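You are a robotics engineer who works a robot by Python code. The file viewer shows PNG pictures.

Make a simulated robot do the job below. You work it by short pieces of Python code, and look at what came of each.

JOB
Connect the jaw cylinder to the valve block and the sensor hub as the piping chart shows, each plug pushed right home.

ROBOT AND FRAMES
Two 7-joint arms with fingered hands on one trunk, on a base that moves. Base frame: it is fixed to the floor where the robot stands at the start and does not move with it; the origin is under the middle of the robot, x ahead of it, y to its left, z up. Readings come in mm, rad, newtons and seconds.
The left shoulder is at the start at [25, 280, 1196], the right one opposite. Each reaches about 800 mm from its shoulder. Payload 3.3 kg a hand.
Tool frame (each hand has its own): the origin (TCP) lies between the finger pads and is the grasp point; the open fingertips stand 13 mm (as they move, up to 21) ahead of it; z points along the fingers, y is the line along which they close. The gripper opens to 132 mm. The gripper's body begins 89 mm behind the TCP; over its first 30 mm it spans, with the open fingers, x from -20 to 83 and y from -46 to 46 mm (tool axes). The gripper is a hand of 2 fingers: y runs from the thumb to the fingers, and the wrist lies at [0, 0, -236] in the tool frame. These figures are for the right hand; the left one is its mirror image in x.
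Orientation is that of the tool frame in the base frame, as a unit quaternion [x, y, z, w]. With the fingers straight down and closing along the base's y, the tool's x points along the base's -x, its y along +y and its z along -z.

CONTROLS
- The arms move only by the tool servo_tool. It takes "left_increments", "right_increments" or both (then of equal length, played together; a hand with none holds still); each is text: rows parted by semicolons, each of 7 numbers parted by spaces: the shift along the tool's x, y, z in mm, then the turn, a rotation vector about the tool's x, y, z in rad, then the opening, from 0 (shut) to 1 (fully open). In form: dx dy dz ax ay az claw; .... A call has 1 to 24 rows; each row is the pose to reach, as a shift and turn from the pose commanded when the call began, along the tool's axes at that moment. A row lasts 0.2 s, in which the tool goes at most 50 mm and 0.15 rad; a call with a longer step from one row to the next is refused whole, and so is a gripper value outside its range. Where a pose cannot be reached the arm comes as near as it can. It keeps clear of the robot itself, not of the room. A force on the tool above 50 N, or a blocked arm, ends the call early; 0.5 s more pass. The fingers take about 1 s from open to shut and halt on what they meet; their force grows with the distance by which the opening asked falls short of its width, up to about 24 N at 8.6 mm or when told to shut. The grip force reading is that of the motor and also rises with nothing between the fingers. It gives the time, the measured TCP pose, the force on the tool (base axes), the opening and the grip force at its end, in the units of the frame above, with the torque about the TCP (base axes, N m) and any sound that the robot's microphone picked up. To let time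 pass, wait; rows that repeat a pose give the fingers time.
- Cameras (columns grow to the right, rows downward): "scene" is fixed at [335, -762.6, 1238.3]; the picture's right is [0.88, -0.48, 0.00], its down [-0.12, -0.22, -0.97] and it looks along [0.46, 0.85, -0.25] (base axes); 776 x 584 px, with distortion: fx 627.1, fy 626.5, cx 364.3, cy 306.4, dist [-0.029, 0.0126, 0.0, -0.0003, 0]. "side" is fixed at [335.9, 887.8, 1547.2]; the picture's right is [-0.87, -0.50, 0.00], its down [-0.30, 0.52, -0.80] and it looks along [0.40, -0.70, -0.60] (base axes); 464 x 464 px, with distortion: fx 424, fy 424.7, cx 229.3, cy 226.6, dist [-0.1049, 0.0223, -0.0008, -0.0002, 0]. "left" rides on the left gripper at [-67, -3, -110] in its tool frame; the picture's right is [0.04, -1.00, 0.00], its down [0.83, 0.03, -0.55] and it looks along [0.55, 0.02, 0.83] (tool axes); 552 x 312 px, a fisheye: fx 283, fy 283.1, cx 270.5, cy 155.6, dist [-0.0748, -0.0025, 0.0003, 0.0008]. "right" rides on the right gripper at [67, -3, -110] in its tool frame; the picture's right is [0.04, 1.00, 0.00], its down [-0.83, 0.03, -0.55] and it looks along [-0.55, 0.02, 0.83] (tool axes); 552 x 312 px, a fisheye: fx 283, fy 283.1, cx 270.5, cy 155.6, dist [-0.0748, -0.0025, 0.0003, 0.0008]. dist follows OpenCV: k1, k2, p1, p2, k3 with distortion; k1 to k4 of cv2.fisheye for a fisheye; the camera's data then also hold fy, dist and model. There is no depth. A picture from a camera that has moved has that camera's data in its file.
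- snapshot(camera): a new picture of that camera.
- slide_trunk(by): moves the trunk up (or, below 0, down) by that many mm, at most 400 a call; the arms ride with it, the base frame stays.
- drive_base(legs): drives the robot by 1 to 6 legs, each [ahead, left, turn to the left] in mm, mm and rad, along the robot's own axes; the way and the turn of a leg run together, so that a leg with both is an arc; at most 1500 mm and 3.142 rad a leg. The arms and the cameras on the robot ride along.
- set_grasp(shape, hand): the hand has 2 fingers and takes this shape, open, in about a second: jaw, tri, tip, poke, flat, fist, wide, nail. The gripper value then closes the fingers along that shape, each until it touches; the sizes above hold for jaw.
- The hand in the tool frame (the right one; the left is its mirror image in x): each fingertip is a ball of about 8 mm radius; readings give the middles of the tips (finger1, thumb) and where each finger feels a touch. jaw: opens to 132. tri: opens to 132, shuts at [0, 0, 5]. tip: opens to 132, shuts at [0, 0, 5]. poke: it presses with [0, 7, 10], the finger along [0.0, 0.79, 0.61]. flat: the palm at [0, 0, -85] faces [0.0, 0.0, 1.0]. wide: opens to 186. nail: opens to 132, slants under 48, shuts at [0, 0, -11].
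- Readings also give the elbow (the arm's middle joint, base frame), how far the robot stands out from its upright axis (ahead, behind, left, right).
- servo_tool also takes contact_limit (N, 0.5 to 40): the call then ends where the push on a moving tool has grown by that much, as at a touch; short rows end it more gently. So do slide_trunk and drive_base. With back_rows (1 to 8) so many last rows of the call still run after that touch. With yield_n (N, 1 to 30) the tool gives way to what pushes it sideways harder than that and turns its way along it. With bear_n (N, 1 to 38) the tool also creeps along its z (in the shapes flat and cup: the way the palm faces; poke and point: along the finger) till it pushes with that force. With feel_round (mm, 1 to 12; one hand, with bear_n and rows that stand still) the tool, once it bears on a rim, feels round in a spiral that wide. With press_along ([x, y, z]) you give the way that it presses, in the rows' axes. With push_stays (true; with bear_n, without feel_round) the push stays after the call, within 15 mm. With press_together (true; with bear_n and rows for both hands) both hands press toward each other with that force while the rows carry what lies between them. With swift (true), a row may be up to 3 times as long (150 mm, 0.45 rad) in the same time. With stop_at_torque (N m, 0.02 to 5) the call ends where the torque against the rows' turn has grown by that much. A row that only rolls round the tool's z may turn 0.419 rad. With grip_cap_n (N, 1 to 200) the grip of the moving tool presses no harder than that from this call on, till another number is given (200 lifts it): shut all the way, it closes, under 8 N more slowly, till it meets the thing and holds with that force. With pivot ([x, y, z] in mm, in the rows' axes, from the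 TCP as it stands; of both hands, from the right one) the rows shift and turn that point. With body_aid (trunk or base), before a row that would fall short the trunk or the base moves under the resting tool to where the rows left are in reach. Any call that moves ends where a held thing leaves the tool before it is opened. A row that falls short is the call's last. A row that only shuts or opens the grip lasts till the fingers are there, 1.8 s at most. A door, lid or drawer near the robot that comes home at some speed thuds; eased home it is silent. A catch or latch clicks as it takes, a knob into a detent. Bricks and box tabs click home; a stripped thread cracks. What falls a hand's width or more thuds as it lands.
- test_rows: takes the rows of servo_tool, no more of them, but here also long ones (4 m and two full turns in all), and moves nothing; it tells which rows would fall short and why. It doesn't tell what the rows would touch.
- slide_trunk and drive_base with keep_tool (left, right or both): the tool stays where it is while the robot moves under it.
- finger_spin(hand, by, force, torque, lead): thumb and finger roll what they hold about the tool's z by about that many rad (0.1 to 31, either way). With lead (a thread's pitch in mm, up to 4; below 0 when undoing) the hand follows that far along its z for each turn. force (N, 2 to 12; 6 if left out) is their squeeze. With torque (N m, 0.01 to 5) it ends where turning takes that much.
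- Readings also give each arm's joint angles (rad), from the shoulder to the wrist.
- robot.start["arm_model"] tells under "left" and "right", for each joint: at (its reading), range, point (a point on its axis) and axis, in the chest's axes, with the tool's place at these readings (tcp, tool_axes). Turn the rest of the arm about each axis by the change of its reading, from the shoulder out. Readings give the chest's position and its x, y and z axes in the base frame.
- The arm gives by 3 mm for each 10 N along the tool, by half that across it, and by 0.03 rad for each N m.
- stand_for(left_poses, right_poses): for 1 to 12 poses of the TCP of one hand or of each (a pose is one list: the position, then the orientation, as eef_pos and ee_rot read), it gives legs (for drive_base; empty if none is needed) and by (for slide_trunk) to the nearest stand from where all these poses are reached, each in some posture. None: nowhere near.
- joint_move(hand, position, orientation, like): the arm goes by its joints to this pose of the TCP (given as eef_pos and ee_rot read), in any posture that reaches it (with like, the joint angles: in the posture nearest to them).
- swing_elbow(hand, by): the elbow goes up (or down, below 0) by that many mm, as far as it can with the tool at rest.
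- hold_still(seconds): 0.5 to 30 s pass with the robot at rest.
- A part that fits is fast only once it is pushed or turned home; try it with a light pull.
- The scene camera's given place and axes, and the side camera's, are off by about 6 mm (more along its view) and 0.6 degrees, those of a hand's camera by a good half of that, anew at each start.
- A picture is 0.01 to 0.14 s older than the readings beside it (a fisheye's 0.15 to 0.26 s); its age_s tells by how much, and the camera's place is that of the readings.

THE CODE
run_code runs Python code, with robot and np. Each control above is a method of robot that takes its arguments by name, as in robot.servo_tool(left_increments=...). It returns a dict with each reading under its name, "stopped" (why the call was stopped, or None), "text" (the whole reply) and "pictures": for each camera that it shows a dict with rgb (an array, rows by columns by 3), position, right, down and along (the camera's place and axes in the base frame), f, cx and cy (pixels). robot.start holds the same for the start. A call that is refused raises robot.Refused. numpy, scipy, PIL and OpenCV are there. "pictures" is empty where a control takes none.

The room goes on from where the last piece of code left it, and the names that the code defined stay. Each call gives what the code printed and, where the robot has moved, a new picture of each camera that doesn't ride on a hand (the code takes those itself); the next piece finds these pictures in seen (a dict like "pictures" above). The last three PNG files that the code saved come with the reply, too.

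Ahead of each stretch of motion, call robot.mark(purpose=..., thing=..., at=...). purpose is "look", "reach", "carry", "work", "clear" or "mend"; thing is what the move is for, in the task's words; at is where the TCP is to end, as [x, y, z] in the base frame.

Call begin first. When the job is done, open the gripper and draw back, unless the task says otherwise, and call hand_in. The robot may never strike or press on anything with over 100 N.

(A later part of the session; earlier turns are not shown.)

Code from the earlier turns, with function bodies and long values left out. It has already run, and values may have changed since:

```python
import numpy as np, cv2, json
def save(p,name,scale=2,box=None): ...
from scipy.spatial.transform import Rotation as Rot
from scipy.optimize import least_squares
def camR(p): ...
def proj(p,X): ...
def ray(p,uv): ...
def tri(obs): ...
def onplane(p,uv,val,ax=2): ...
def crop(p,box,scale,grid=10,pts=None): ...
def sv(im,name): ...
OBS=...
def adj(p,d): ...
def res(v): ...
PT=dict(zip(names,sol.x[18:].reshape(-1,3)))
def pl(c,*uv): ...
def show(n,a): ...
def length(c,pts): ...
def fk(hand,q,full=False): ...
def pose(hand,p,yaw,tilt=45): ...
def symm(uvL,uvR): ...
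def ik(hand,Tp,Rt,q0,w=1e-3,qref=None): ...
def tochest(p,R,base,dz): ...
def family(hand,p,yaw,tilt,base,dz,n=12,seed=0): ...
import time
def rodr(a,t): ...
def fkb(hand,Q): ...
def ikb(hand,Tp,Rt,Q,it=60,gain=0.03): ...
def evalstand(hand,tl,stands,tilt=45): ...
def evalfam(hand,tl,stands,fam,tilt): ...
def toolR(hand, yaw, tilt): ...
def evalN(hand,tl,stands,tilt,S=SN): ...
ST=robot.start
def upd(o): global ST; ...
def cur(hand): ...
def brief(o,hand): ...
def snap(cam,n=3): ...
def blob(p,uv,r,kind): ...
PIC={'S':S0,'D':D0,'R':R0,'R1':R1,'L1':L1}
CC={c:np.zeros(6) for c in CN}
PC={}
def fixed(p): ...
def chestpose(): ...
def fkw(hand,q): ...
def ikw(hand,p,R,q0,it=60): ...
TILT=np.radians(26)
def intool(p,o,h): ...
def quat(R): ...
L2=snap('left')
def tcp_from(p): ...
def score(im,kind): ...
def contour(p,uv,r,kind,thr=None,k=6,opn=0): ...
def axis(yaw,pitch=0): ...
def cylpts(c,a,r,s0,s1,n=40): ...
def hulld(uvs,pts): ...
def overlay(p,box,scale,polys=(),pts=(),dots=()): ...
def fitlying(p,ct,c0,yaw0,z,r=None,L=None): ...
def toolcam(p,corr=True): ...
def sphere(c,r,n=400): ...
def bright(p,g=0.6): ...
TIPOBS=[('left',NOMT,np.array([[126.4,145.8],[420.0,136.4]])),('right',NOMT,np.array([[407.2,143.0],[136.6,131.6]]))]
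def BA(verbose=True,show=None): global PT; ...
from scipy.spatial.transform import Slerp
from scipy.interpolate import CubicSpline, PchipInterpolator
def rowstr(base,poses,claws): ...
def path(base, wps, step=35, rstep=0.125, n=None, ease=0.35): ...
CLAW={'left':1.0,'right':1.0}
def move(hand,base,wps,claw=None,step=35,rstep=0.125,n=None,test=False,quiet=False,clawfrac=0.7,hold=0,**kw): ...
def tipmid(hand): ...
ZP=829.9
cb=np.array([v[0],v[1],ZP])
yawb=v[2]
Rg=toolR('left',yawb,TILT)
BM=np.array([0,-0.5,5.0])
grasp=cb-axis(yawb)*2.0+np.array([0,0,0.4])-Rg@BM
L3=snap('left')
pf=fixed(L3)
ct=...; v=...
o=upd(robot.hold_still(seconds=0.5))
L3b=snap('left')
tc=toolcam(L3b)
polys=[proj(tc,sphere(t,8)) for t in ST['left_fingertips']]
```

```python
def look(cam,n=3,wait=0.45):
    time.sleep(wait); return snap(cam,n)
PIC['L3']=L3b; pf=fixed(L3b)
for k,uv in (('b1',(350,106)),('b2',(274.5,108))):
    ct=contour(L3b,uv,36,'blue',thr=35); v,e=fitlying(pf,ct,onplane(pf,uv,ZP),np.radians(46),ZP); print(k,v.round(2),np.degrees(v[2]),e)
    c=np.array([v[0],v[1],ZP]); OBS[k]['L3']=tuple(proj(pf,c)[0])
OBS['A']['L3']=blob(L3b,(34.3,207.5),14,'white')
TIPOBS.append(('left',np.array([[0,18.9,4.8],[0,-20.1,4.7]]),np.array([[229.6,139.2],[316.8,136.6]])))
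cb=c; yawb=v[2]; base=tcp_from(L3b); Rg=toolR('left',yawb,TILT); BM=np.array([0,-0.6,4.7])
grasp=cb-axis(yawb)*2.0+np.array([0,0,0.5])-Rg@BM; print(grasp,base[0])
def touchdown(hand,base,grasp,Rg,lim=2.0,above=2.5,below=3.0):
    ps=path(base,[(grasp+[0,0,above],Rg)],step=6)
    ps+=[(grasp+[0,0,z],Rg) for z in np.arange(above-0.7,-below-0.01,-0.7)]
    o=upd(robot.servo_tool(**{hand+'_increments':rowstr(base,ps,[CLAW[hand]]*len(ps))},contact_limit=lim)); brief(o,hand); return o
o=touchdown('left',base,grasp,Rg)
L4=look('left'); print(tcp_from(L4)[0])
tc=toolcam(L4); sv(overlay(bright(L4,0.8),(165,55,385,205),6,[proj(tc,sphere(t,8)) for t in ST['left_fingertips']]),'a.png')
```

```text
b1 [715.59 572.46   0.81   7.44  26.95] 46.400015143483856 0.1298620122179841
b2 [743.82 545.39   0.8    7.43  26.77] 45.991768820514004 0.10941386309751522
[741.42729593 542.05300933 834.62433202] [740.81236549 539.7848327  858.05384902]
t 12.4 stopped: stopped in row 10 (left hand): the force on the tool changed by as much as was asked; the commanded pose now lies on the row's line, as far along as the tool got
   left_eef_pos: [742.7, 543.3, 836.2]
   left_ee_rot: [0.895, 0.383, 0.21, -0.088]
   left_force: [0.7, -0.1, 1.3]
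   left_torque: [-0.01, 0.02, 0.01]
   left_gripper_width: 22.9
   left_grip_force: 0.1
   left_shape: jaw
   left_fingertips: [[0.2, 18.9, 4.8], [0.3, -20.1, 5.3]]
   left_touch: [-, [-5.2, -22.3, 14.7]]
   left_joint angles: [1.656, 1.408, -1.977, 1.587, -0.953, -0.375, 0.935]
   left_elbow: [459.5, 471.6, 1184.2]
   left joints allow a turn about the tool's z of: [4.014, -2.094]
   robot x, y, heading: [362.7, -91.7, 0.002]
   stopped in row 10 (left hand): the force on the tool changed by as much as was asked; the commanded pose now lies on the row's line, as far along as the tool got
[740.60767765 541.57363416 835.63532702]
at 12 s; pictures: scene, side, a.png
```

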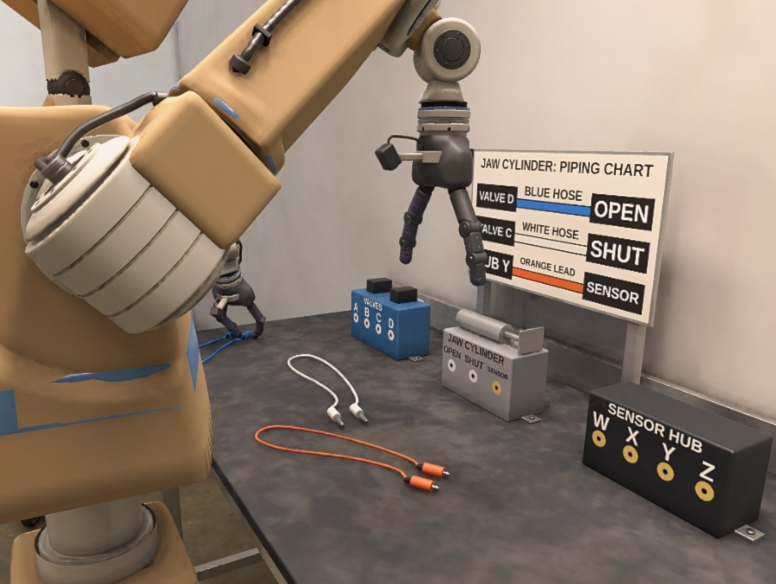

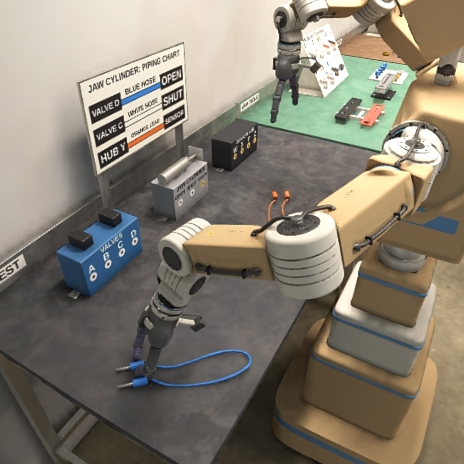

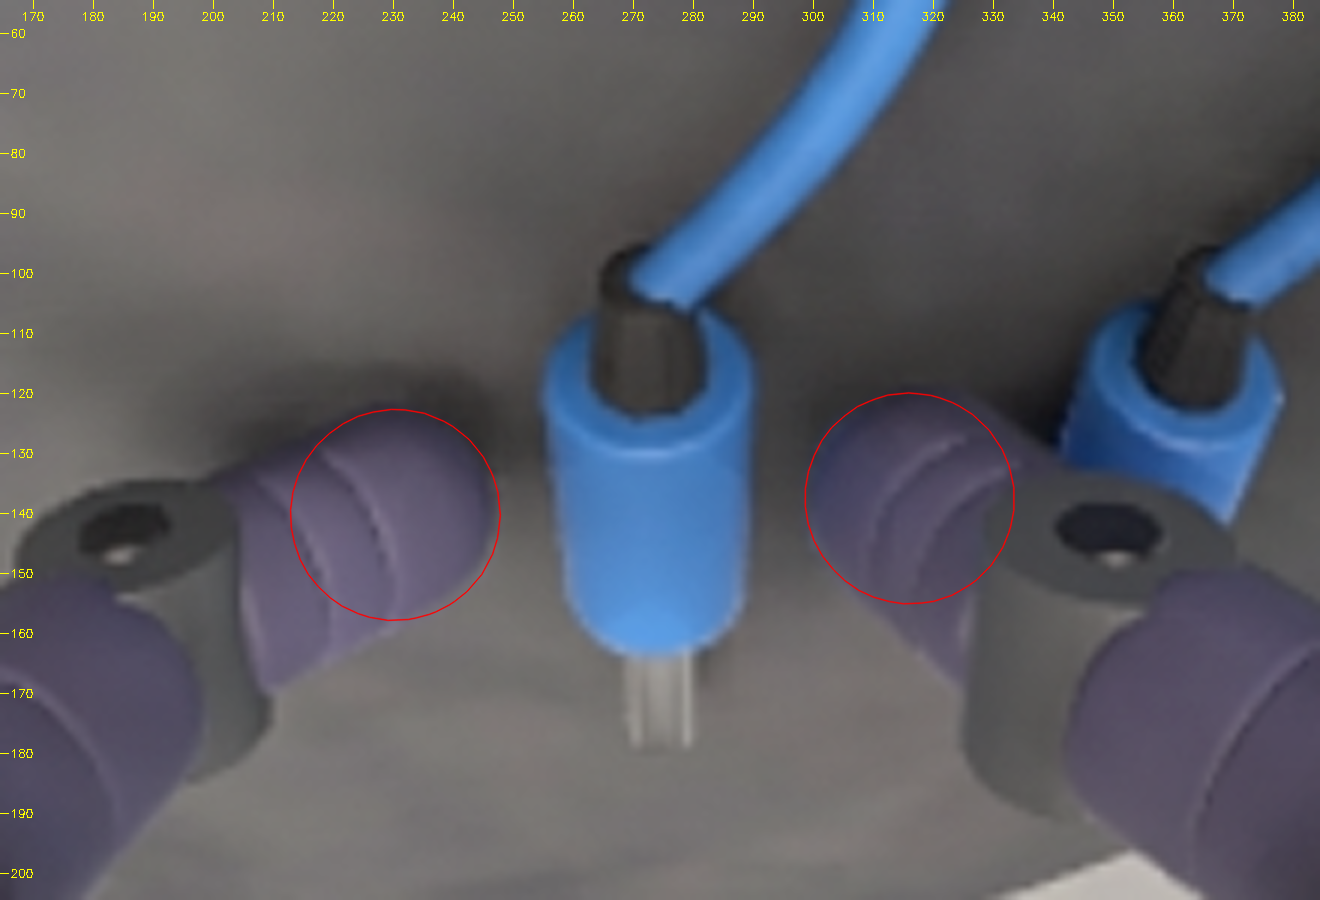

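```python
def grip(hand,c,n=1,**kw):
    o=upd(robot.servo_tool(**{hand+'_increments':'; '.join(['0 0 0 0 0 0 %.4f'%c]*n)},**kw)); CLAW[hand]=c; brief(o,hand); return o
o=grip('left',0.0,2)
L5=look('left'); print(tcp_from(L5)[0])
tc=toolcam(L5); sv(overlay(bright(L5,0.8),(165,55,385,205),6,[proj(tc,sphere(t,8)) for t in ST['left_fingertips']]),'a.png')
```

```text
t 13.9 stopped: None
   left_eef_pos: [742.7, 543.2, 836.3]
   left_ee_rot: [0.895, 0.383, 0.21, -0.087]
   left_force: [-0.9, -0.4, 0.0]
   left_mean force: [-0.06, 0.03, 0.87]
   left_torque: [-0.02, -0.03, -0.03]
   left_gripper_width: 10.3
   left_grip_force: 10.6
   left_shape: jaw
   left_fingertips: [[-0.8, 12.1, 4.8], [-0.3, -12.5, 4.4]]
   left_touch: [[-0.8, 6.6, 6.2], [-1.1, -7.6, 5.7]]
   left_joint angles: [1.656, 1.41, -1.977, 1.588, -0.951, -0.375, 0.935]
   left_elbow: [459.5, 471.6, 1184.2]
   left joints allow a turn about the tool's z of: [4.014, -2.094]
   robot x, y, heading: [362.7, -91.7, 0.002]
[740.56442841 541.4376749  835.65930491]
at 14 s; pictures: scene, side, a.png
```

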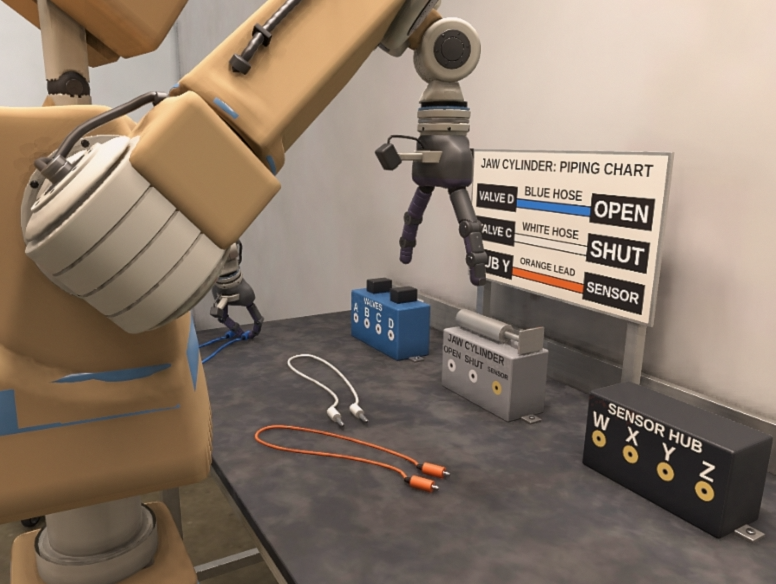

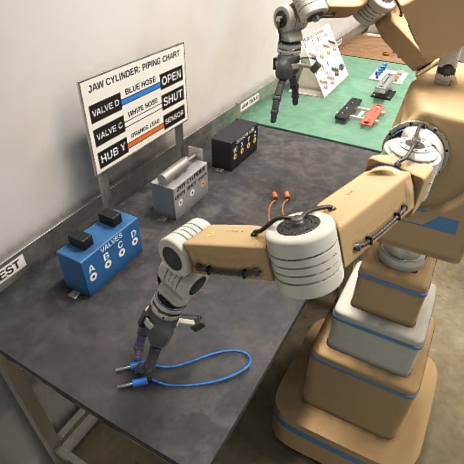

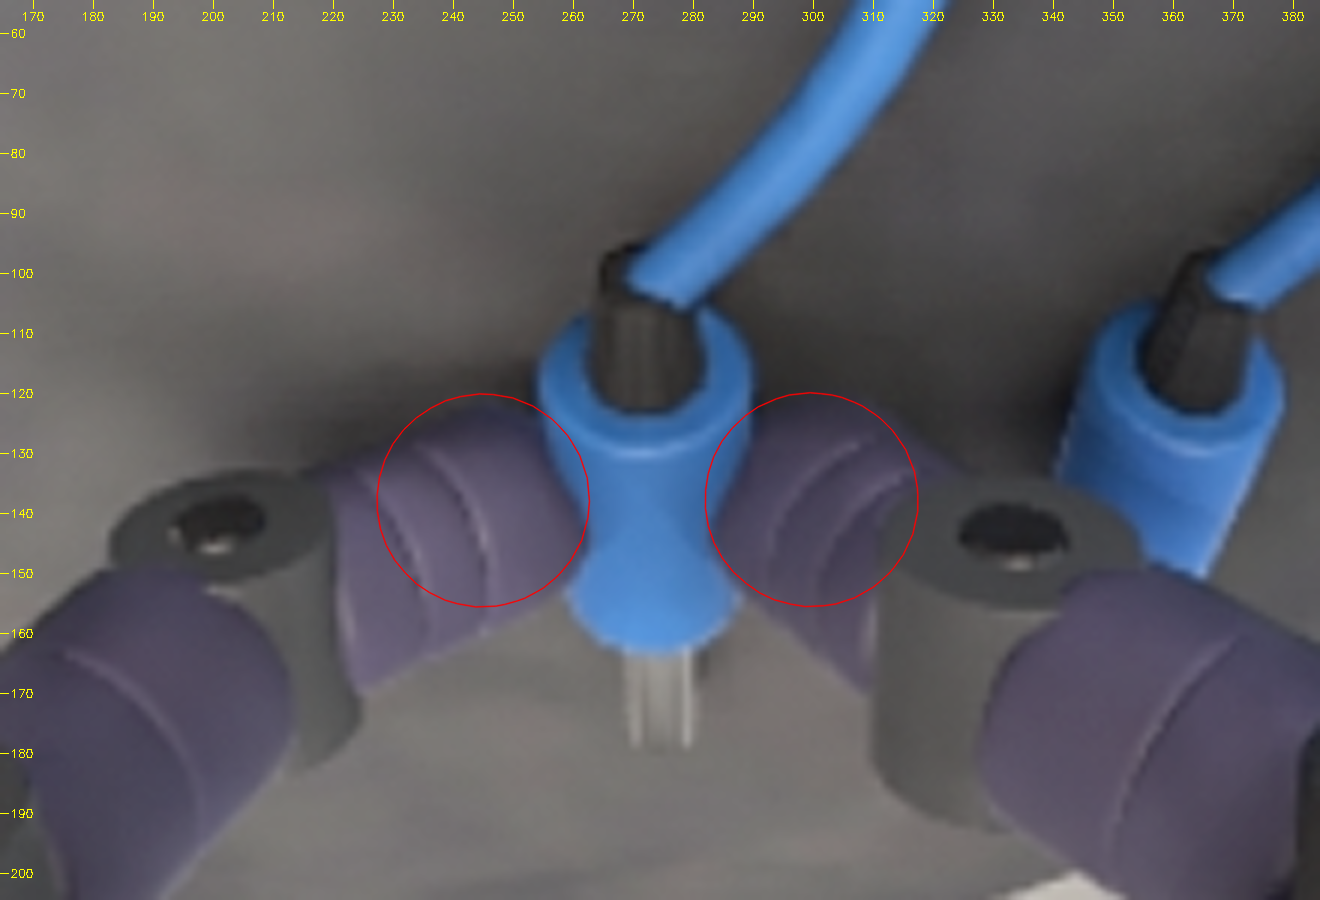

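```python
pf=fixed(L4); T4,R4=tcp_from(L4)
ct2=contour(L4,(273,140),40,'blue',thr=30); ct1=contour(L4,(358,129),30,'blue',thr=30); ct1=ct1[(ct1[:,1]<131)&(ct1[:,1]>104)]
for z in (827.5,828.5,829.5,830.5):
    v2,e2=fitlying(pf,ct2,cb,yawb,z); v1,e1=fitlying(pf,ct1,PT['b1'],yawb,z,L=v2[4]); d=v1[:2]-v2[:2]
    print(z,v2.round(2),v1.round(2),'lateral gap',round(d@np.array([-np.sin(yawb),np.cos(yawb)]),2),'in tool',(R4.T@(np.array([v2[0],v2[1],z])-T4)).round(2))
print('gap from fit',(PT['b1']-PT['b2'])[:2]@np.array([-np.sin(yawb),np.cos(yawb)]))
robot.mark(purpose='carry',thing='blue hose plug to OPEN',at=[950.,75.6,876.])
base=tcp_from(L5)
o=move('left',base,[(base[0]+[0,0,55],base[1])],step=14)
L6=look('left'); print(tcp_from(L6)[0])
sv(np.hstack([crop(bright(L5,.8),(220,70,330,200),6),crop(bright(L6,.8),(220,70,330,200),6)]),'a.png')
```

```text
827.5 [744.18 546.14   0.8    7.63  27.57] [715.43 573.82   0.81   7.63  28.  ] lateral gap 39.9 in tool [ 1.56 -0.61  9.85]
828.5 [743.13 545.08   0.8    7.53  27.2 ] [714.78 572.39   0.81   7.52  28.  ] lateral gap 39.36 in tool [ 0.68 -0.63  8.29]
829.5 [742.09 544.02   0.8    7.43  26.82] [714.13 570.95   0.81   7.42  28.  ] lateral gap 38.82 in tool [-0.21 -0.64  6.74]
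830.5 [741.05 542.96   0.8    7.32  26.45] [713.48 569.52   0.81   7.32  28.  ] lateral gap 38.28 in tool [-1.1  -0.66  5.18]
gap from fit 39.094728522025825
5 rows
t 15.2 stopped: None
   left_eef_pos: [742.2, 544.8, 888.2]
   left_ee_rot: [0.895, 0.383, 0.21, -0.087]
   left_force: [-0.7, -0.6, -0.3]
   left_torque: [-0.02, 0.02, 0.04]
   left_gripper_width: 10.1
   left_grip_force: 11.1
   left_shape: jaw
   left_fingertips: [[-0.8, 12.1, 4.8], [-0.3, -12.5, 4.4]]
   left_touch: [[-0.8, 7.5, 6.1], [-1.2, -7.6, 6.0]]
   left_joint angles: [1.778, 1.452, -1.868, 1.632, -1.182, -0.365, 0.941]
   left_elbow: [448.8, 477.8, 1195.9]
   left joints allow a turn about the tool's z of: [3.84, -2.094]
   robot x, y, heading: [362.7, -91.7, 0.002]
[741.5838008  543.52009018 890.36344774]
at 15 s; pictures: scene, side, a.png
```

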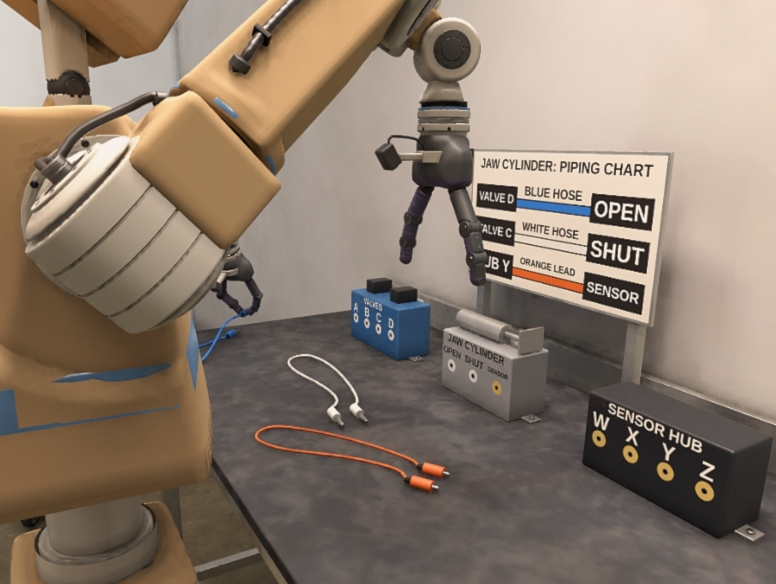

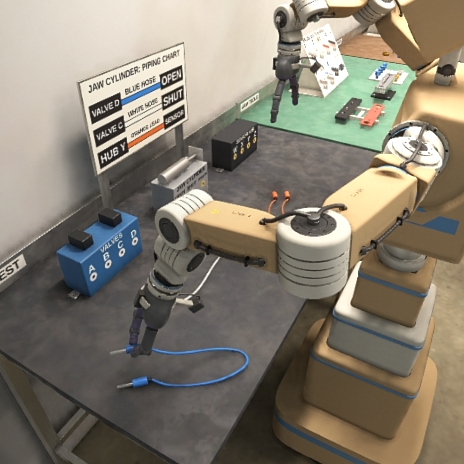

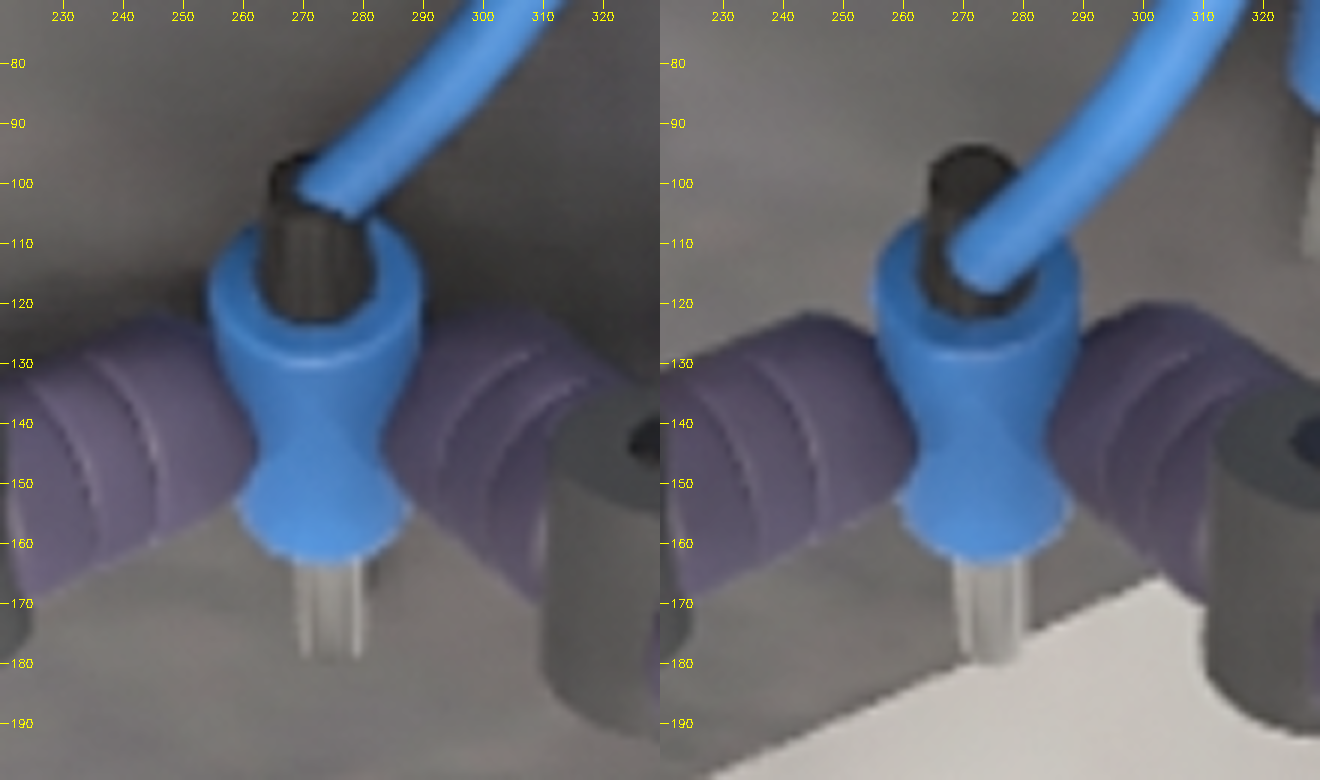

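```python
YS=0.011; AX=axis(YS)
HP={'c':np.array([0.25,-0.63,7.5]),'a':np.array([np.cos(TILT),0,np.sin(TILT)])}
LB,LPIN=28.0,28.0
def pose_for(hand,sock,gap,tilt,c,a,lpin=28.0):
    # tool pose that puts the held plug's tip `gap` mm before the socket, on its axis
    R=toolR(hand,YS,tilt); aw=R@a; ax_=np.cross(aw,AX); ang=np.arcsin(np.linalg.norm(ax_))
    if ang>1e-6: R=Rot.from_rotvec(ax_/np.linalg.norm(ax_)*ang).as_matrix()@R
    return np.array(sock)-AX*(gap+lpin+LB/2)-R@c, R
tgt=pose_for('left',PT['OPEN'],25,TILT,HP['c'],HP['a']); print(tgt[0])
base=tcp_from(L6)
wps=[(np.array([810,330,905.]),toolR('left',np.radians(22),TILT)),(tgt[0]+[-22,45,12],toolR('left',np.radians(3),TILT)),tgt]
o=move('left',base,wps,step=36,test=True)
```

```text
[895.19285236  74.2351625  877.37406046]
15 rows: every row is in reach
left fingertips at the last pose, as now bent (base frame): [[896.0, 63.0, 871.0], [896.0, 88.0, 872.0]]
at 15 s; pictures: scene, side
```

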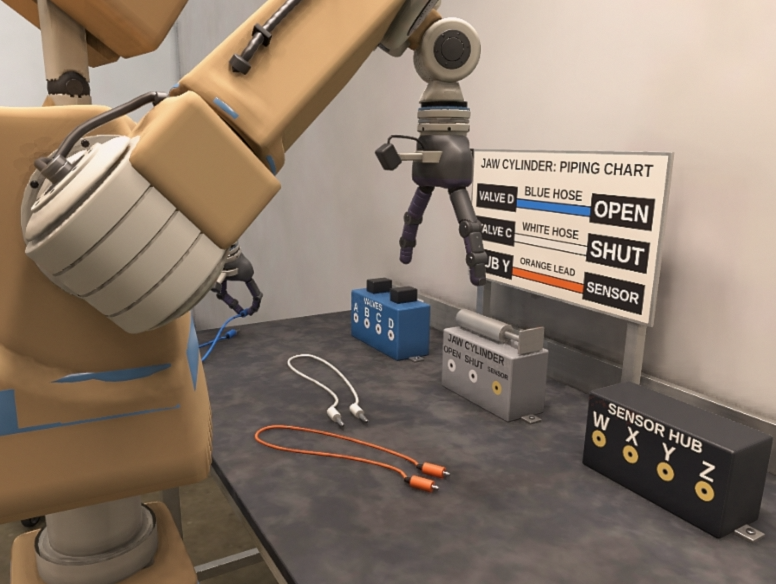

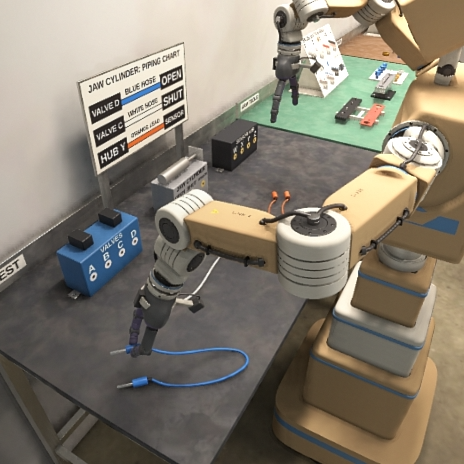

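```python
o=move('left',base,wps,step=30)
L7=look('left'); print(tcp_from(L7)[0],tgt[0])
save(L7,'a.png',2.5)
```

```text
18 rows
t 19.8 stopped: None
   left_eef_pos: [893.1, 74.4, 875.4]
   left_ee_rot: [0.974, 0.001, 0.224, -0.001]
   left_force: [-0.7, 0.3, -0.3]
   left_torque: [0.02, -0.04, -0.02]
   left_gripper_width: 10.2
   left_grip_force: 10.8
   left_shape: jaw
   left_fingertips: [[-0.8, 12.1, 4.8], [-0.3, -12.5, 4.4]]
   left_touch: [[-0.9, 6.8, 6.7], [-0.6, -7.2, 6.3]]
   left_joint angles: [1.651, 0.291, -1.827, 1.464, -1.159, -0.344, 1.155]
   left_elbow: [673.5, 249.1, 1201.0]
   left joints allow a turn about the tool's z of: [4.538, -2.094]
   robot x, y, heading: [362.7, -91.7, 0.002]
[893.0301102   72.67242381 874.52111114] [895.19285236  74.2351625  877.37406046]
at 20 s; pictures: scene, side, a.png
```

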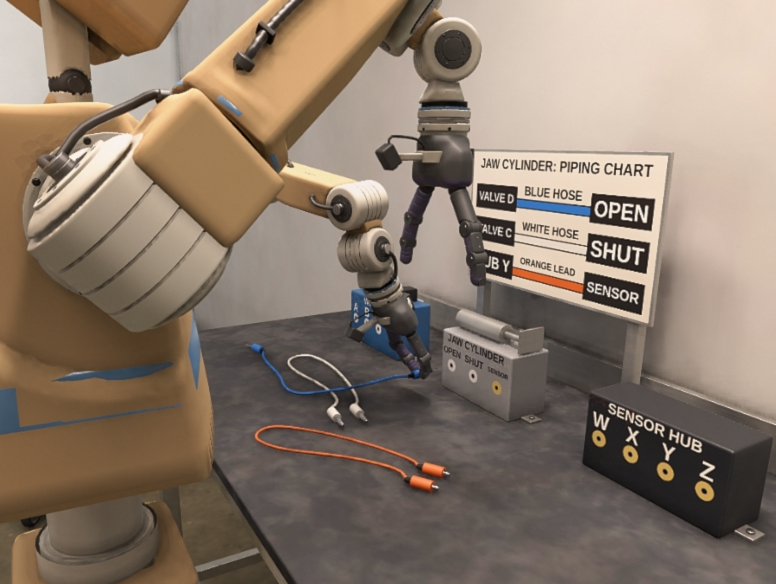

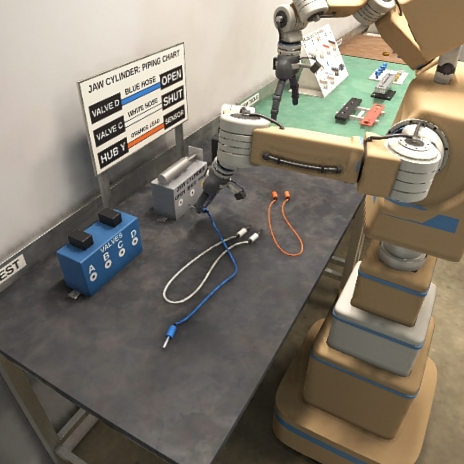

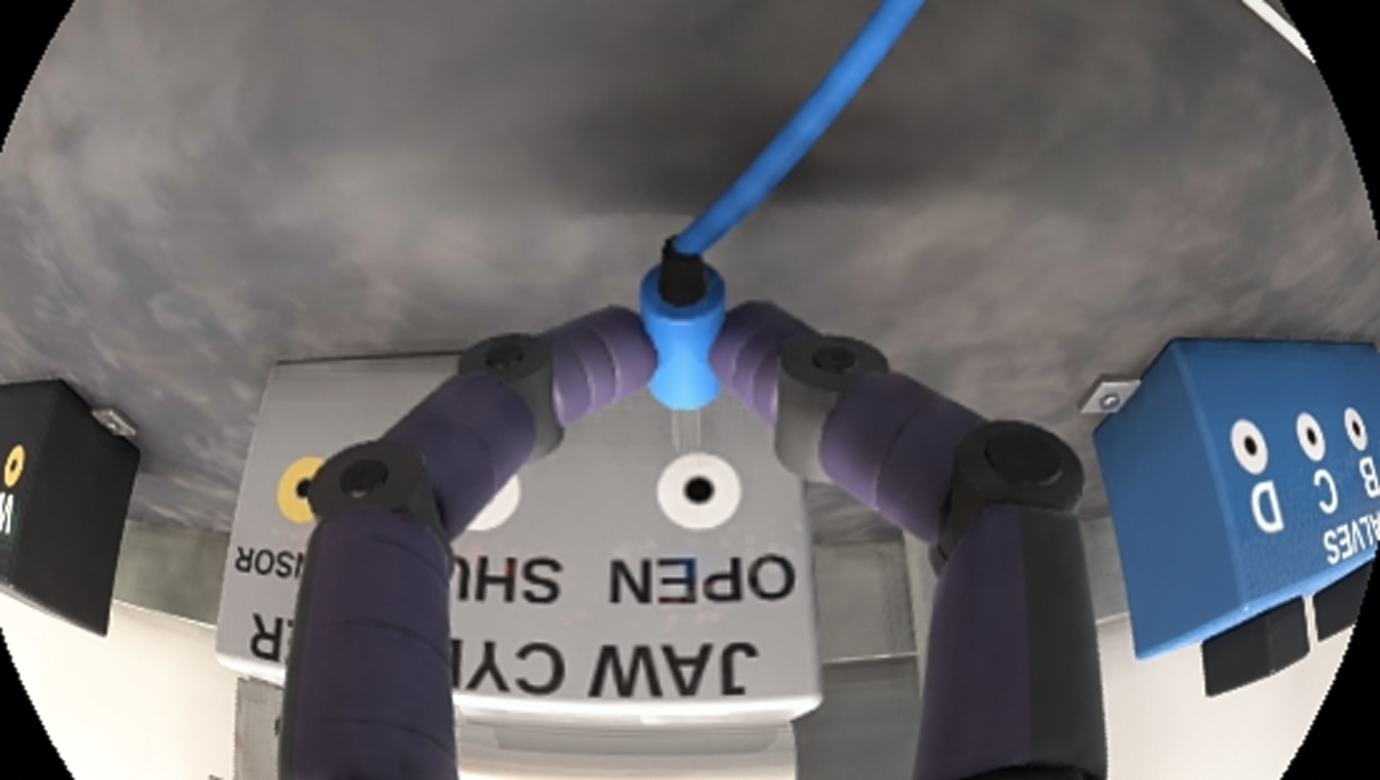

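```python
def hole(p,uv,r=9,k=8):
    x0=max(int(round(uv[0]))-r,0); y0=max(int(round(uv[1]))-r,0)
    s=p['rgb'][y0:y0+2*r+1,x0:x0+2*r+1].astype(float)[...,:2].mean(2); s=cv2.resize(s,None,fx=k,fy=k,interpolation=cv2.INTER_CUBIC)
    c=(int((uv[0]-x0+.5)*k),int((uv[1]-y0+.5)*k)); lo=s[c[1]-2*k:c[1]+2*k,c[0]-k:c[0]+k].min(); hi=np.percentile(s,85)
    m=(s<(lo+hi)/2).astype(np.uint8); cs,_=cv2.findContours(m,cv2.RETR_EXTERNAL,cv2.CHAIN_APPROX_NONE)
    q=max([q for q in cs if len(q)>12],key=lambda q:cv2.pointPolygonTest(q,(float(c[0]),float(c[1])),True))
    e=cv2.fitEllipse(q); return (round(x0+(e[0][0]+.5)/k-.5,2),round(y0+(e[0][1]+.5)/k-.5,2)),np.round(np.array(e[1])/k,2)
PIC['L7']=L7
print('hole',hole(L7,(279.3,195.5)),'ring',blob(L7,(279.3,195.5),21,'white'))
OBS['OPEN']['L7']=hole(L7,(279.3,195.5))[0]
for k,uv,r_,kind in [('Dv',(499.3,178),14,'white'),('C',(524,174),12,'white'),('B',(542,171),10,'white'),('W',(5.5,186),10,'gold')]:
    OBS[k]['L7']=blob(L7,uv,r_,kind); print(k,OBS[k]['L7'],hole(L7,uv,5)[0] if k!='W' else '')
BA(show=['OPEN','SHUT','C','Dv','b2'])
def full(name): return adj(PIC[name],CC[PIC[name]['cam']]+PC[name])
def plugpolys(tc,c,a,lpin=28.0,rpin=3.0):
    def cp(r,s0,s1):
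        u=np.cross(a,[0,1.,0]); u/=np.linalg.norm(u); v=np.cross(u,a); t=np.linspace(0,2*np.pi,40,endpoint=False)
        ring=r*(np.outer(np.cos(t),u)+np.outer(np.sin(t),v)); return np.vstack([c+a*s0+ring,c+a*s1+ring])
    return [proj(tc,cp(7.5,-13.6,13.6)),proj(tc,cp(rpin,14,14+lpin)),proj(tc,cp(3.0,-23,-22.9))]
tc=toolcam(L7); pp=plugpolys(tc,HP['c'],HP['a'])
sv(np.hstack([overlay(bright(L5,.8),(245,85,305,215),7,pp),overlay(bright(L7,1.2),(245,85,305,215),7,pp),crop(bright(L7,1.2),(245,85,305,215),7)]),'a.png')
```

```text
hole ((279.14, 195.58), array([10.3, 11.4])) ring (279.12, 196.3)
Dv (499.25, 178.23) (499.69, 177.85)
C (523.81, 174.35) (524.09, 174.07)
B (541.79, 171.16) (542.04, 170.91)
W (5.18, 185.91) 
cost 50.2 n 143
scene [ 1.92 -8.87 -3.97] [0.7 1.1 1.5] sd [1.9 2.  2.1] [1.6 1.6 2.3]
side [-5.54  8.39  9.97] [-0.8 -4.1 -1.7] sd [2.2 2.9 2. ] [2.3 2.  2.5]
left [-1.25  0.02  6.33] [ 2.  -2.8  6.7] sd [0.3 0.4 0.6] [2.7 1.6 1.4]
right [-2.72  1.45 -6.25] [ 3.5 -3.2  4.4] sd [0.6 0.6 0.8] [2.9 2.  1.7]
{'S': 0.42, 'D': 0.34, 'R': 0.54, 'R1': 0.8, 'L1': 0.19, 'L2': 0.21, 'L3': 0.25, 'L7': 0.14, 'tip0': 1.5, 'tip1': 1.07, 'tip2': 0.64}
{'L1': ([-0.6, 0.3, -0.1], [0.8, 0.9, 1.7]), 'L2': ([0.3, 0.1, -0.4], [-0.0, 0.4, 0.1]), 'L3': ([-0.6, -0.0, 0.5], [-0.4, 0.2, -2.4]), 'L7': ([0.0, 0.6, 0.1], [0.7, -1.1, 1.2])}
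  C [962.7 330.6 870.3] [0.8 0.6 0.7]
  Dv [963.2 280.6 870.3] [0.8 0.7 0.7]
  OPEN [965.   76.  870.2] [0.9 0.5 0.8]
  SHUT [965.7  15.9 870.2] [0.9 0.5 0.8]
  b2 [745.1 545.8 829.4] [0.7 0.8 0.9]
at 20 s; pictures: a.png
```

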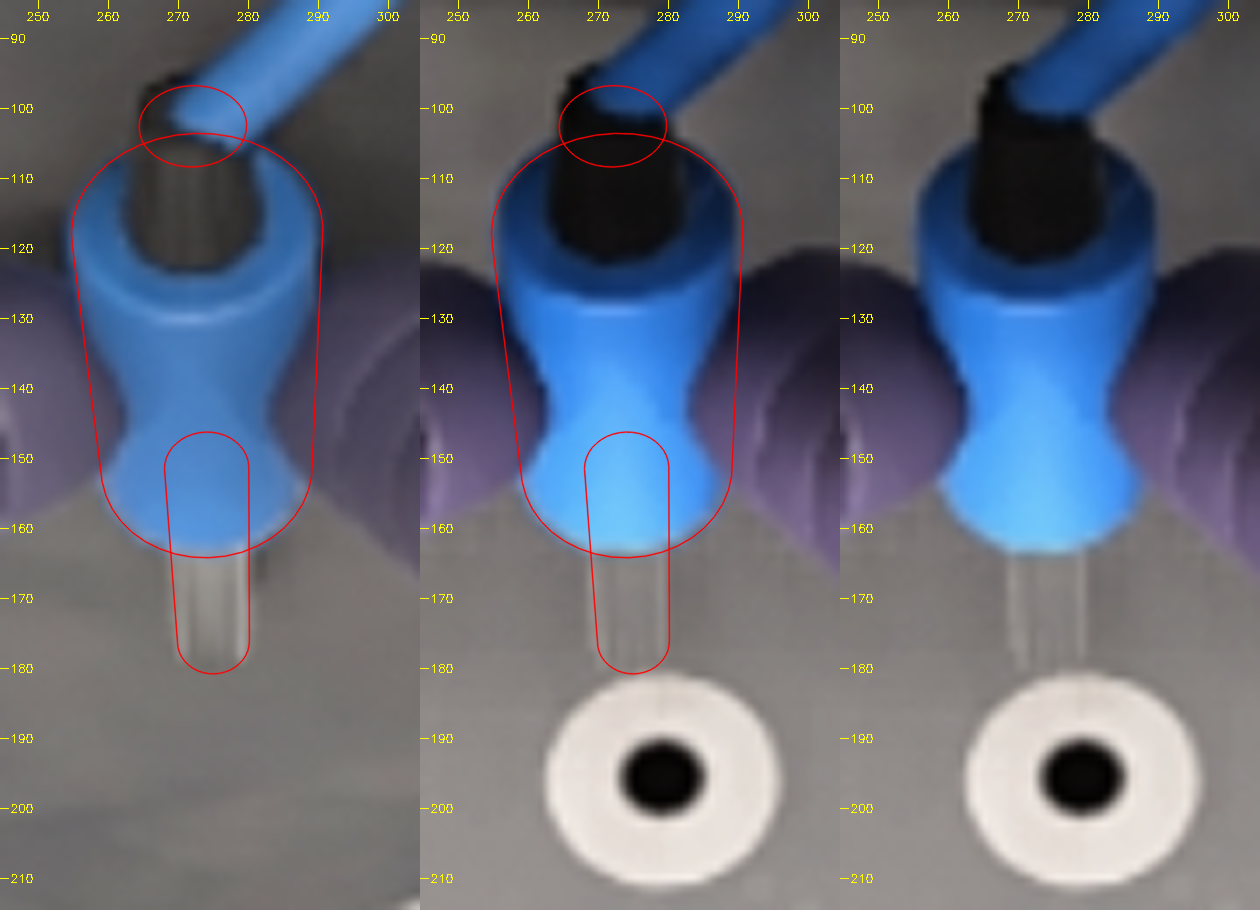

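```python
def stretch(p,box):
    q=dict(p); x0,y0,x1,y1=box; w=p['rgb'][y0:y1,x0:x1].astype(float); lo,hi=np.percentile(w,[1,99])
    q['rgb']=np.clip((p['rgb'].astype(float)-lo)/(hi-lo)*255,0,255).astype(np.uint8); return q
L7=snap('left',8); PIC['L7']=L7
b=(262,160,288,186)
top=np.hstack([crop(stretch(p,(264,165,286,180 if p is L7 else 186)),b,16,grid=5) for p in (L4,L6,L7)])
bot=np.hstack([crop(stretch(L3b,(264,134,286,156)),(262,130,288,156),16,grid=5),crop(stretch(L2,(260,108,282,130)),(257,104,283,130),16,grid=5),crop(stretch(L6,(322,95,345,120)),(318,94,344,120),16,grid=5)])
sv(np.vstack([top,bot]),'a.png')
Sx=snap('scene',6); sv(crop(Sx,(395,340,475,395),14),'b.png')
```

```text
at 20 s; pictures: a.png, b.png
```

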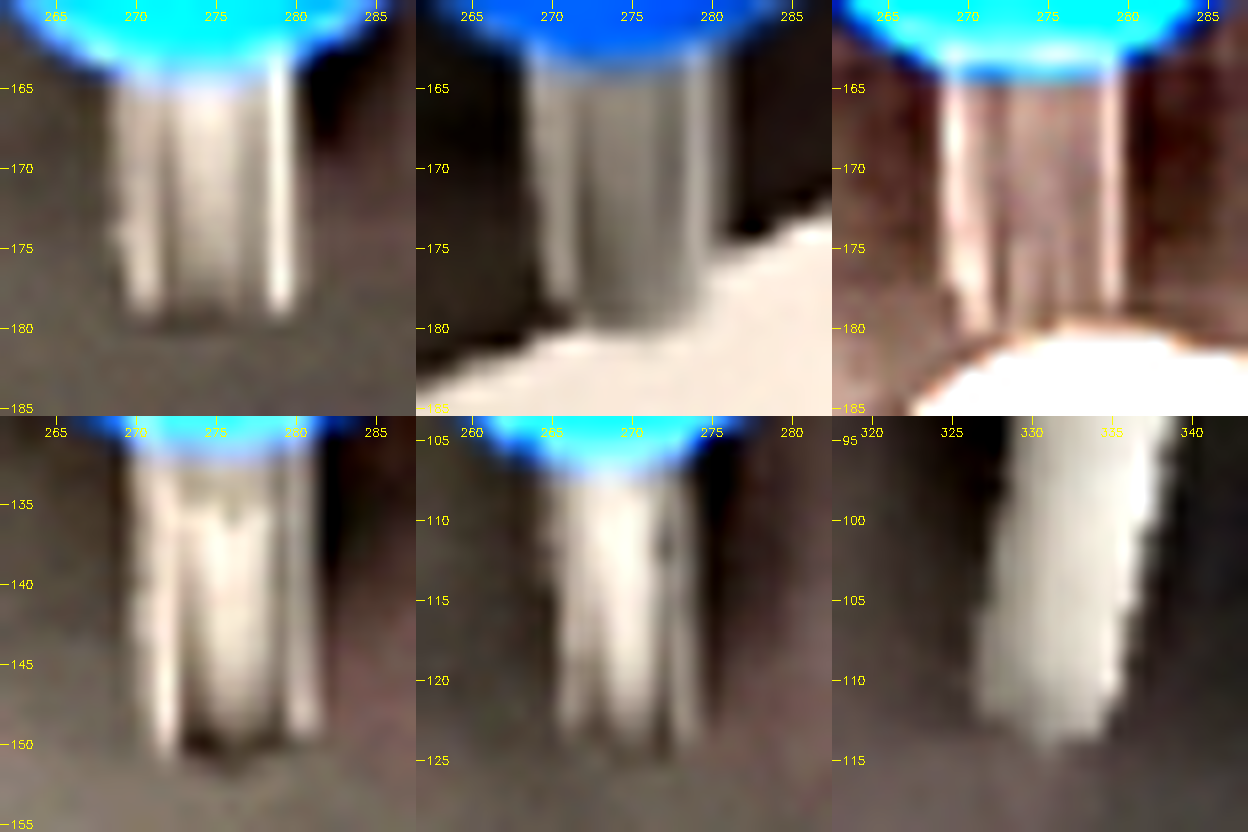

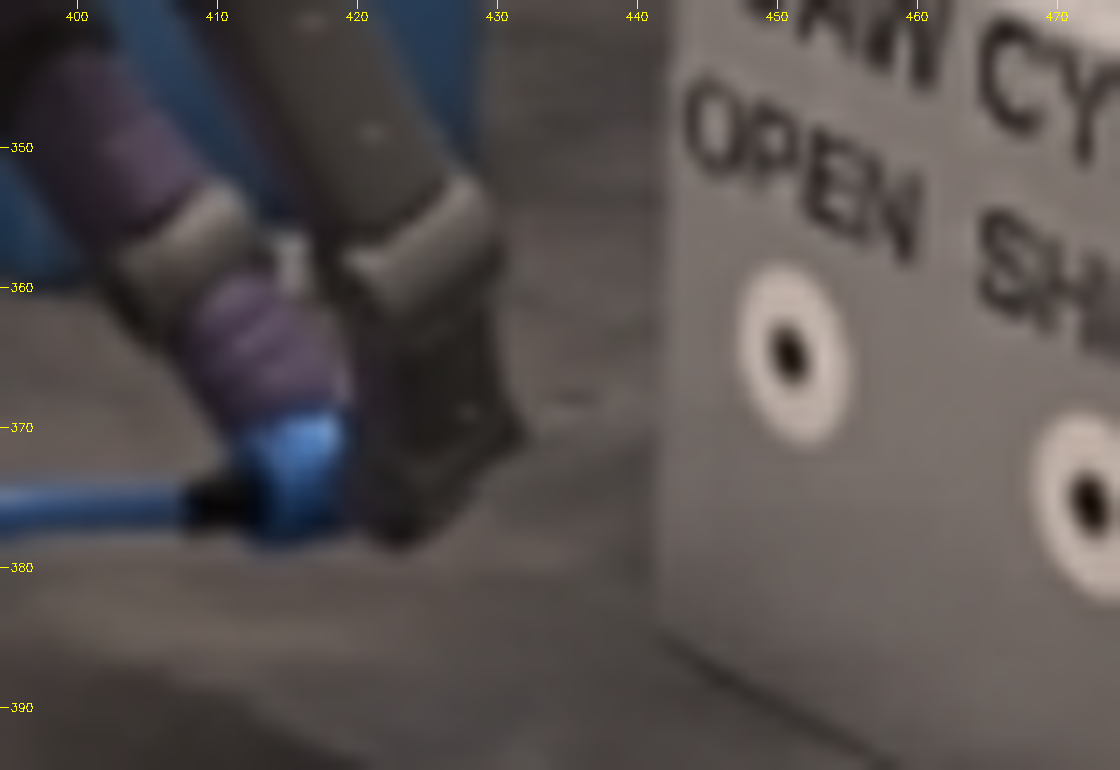

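```python
def cyl_t(c,a,r,s0,s1,n=48):
    u=np.cross(a,[0,1.,0]); u/=np.linalg.norm(u); v=np.cross(u,a); t=np.linspace(0,2*np.pi,n,endpoint=False)
    ring=r*(np.outer(np.cos(t),u)+np.outer(np.sin(t),v)); return np.vstack([c+a*s0+ring,c+a*s1+ring])
def a_tool(hand,tilt,dyaw=0,dp=0):
    return toolR(hand,0,tilt).T@axis(dyaw,dp)
def fitheld(p,ct,c0,tilt,tip=None,lpin=28.0,rpin=3.0,r=7.5,L=27.0,sig_c=0.5,sig_p=0.05,free=False):
    # plug pose in the tool frame from body outline (+ pin end pixel: centre column, farthest row)
    hand=p['cam']; tc=toolcam(p); vd=(c0-tc['position']); vd/=np.linalg.norm(vd)
    def f(v):
        c=v[:3]; a=a_tool(hand,tilt,v[3],v[4]); rr,LL=(v[5],v[6]) if free else (r,L)
        out=[hulld(proj(tc,cyl_t(c,a,rr,-LL/2,LL/2)),ct)/0.3*0.3,[(c-c0)@vd/sig_c,v[4]/sig_p,(v[5]-r)*.01,(v[6]-L)*.01]]
        if tip is not None:
            e=proj(tc,cyl_t(c,a,rpin,14+lpin,14+lpin+.01)); out.append([(e[:,0].mean()-tip[0])/0.3,(e[:,1].max()-tip[1])/0.4])
        return np.concatenate(out)
    s=least_squares(f,np.r_[c0,0,0,r,L],loss='cauchy',f_scale=1.0,x_scale=[1,1,1,.03,.03,1,1]); v=s.x
    return v[:3],a_tool(hand,tilt,v[3],v[4]),np.degrees(v[3:5]),v[5:]
ct=contour(L4,(273,140),40,'blue',thr=30); ct=ct[~((ct[:,1]<125)&(abs(ct[:,0]-272.5)<13.5))&(ct[:,1]>106)]
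T4,R4=tcp_from(L4)
c4,a4,ang,dims=fitheld(L4,ct,np.array([0.25,-0.63,7.5]),TILT,sig_c=0.05,sig_p=0.0005,free=True); print('on table',c4.round(2),ang.round(2),dims.round(2))
tc=toolcam(L4); e=proj(tc,cyl_t(c4,a4,3,42,42.01)); print('tip model',e[:,0].mean(),e[:,1].max())
def heldct(p,kind='blue',thr=30):
    ct=contour(p,(273,140),40,kind,thr=thr)
    keep=((ct[:,1]>109)&(ct[:,1]<122)&(abs(ct[:,0]-272.5)>13.5))|(ct[:,1]>156); return ct[keep]
c7,a7,ang,_=fitheld(L7,heldct(L7),c4,TILT,tip=(274.4,180.5),r=dims[0],L=dims[1]); print('held',c7.round(2),ang.round(2))
DIMS=dims
def sock_in_tool(name,k,xface=None):
    # socket on its pixel's ray at the fitted range, in the tool frame of that picture
    p=PIC[name]; rng=np.linalg.norm(PT[k]-full(name)['position']); o_,v_=ray(toolcam(p),OBS[k][name]); return o_+v_/np.linalg.norm(v_)*rng
base=tcp_from(L7); sk=base[0]+base[1]@sock_in_tool('L7','OPEN'); tipw=base[0]+base[1]@(c7+a7*42)
print('socket',sk.round(2),'tip',tipw.round(2),'axis',(base[1]@a7).round(4))
sv(overlay(bright(L7,1.2),(245,85,305,215),7,plugpolys(tc,c7,a7),dots=heldct(L7)),'a.png')
```

```text
on table [ 0.45 -0.59  7.39] [-0.21 -0.  ] [ 7.45 26.88]
tip model 274.67054789713353 181.16443602937701
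held [ 0.54 -0.47  7.87] [-0.22 -0.21]
socket [964.52  75.78 869.54] tip [938.95  73.1  867.45] axis [ 1.     -0.0012 -0.0054]
at 20 s; pictures: a.png
```

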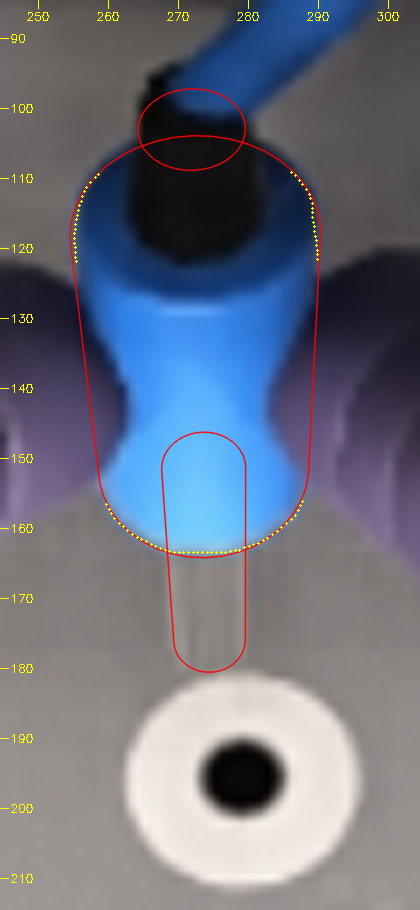

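```python
TIPB=1.2
c7,a7,ang,_=fitheld(L7,heldct(L7),c4,TILT,tip=(274.4,180.5+TIPB),r=DIMS[0],L=DIMS[1]); print('held',c7.round(2),ang.round(2))
tgt=pose_for('left',sk,3.0,TILT,c7,a7); print(tgt[0]-base[0])
o=move('left',base,[tgt],step=7)
L8=look('left',6); print(tcp_from(L8)[0],tgt[0])
sv(np.hstack([overlay(L8,(245,85,305,215),7,plugpolys(toolcam(L8),c7,a7)),crop(L8,(252,155,298,207),17,grid=5)[:910] if False else cv2.copyMakeBorder(crop(L8,(252,155,298,207),17,grid=5),0,26,0,0,cv2.BORDER_CONSTANT)]),'a.png')
```

```text
held [ 1.19 -0.45  9.16] [-0.23  1.32]
[21.59457136  2.0895634   2.84053939]
5 rows
t 21.1 stopped: None
   left_eef_pos: [915.8, 76.5, 877.9]
   left_ee_rot: [0.977, 0.009, 0.214, -0.003]
   left_force: [0.2, 0.8, -0.2]
   left_torque: [0.0, 0.0, -0.01]
   left_gripper_width: 10.2
   left_grip_force: 10.6
   left_shape: jaw
   left_fingertips: [[-0.8, 12.1, 4.8], [-0.3, -12.5, 4.4]]
   left_touch: [[-0.6, 6.4, 6.5], [-0.8, -7.5, 5.7]]
   left_joint angles: [1.655, 0.241, -1.829, 1.292, -1.147, -0.264, 1.063]
   left_elbow: [673.8, 236.9, 1204.2]
   left joints allow a turn about the tool's z of: [4.363, -2.269]
   robot x, y, heading: [362.7, -91.7, 0.002]
[914.20953785  74.63566614 879.01528422] [914.62468155  74.76198721 877.36165053]
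at 21 s; pictures: scene, side, a.png
```

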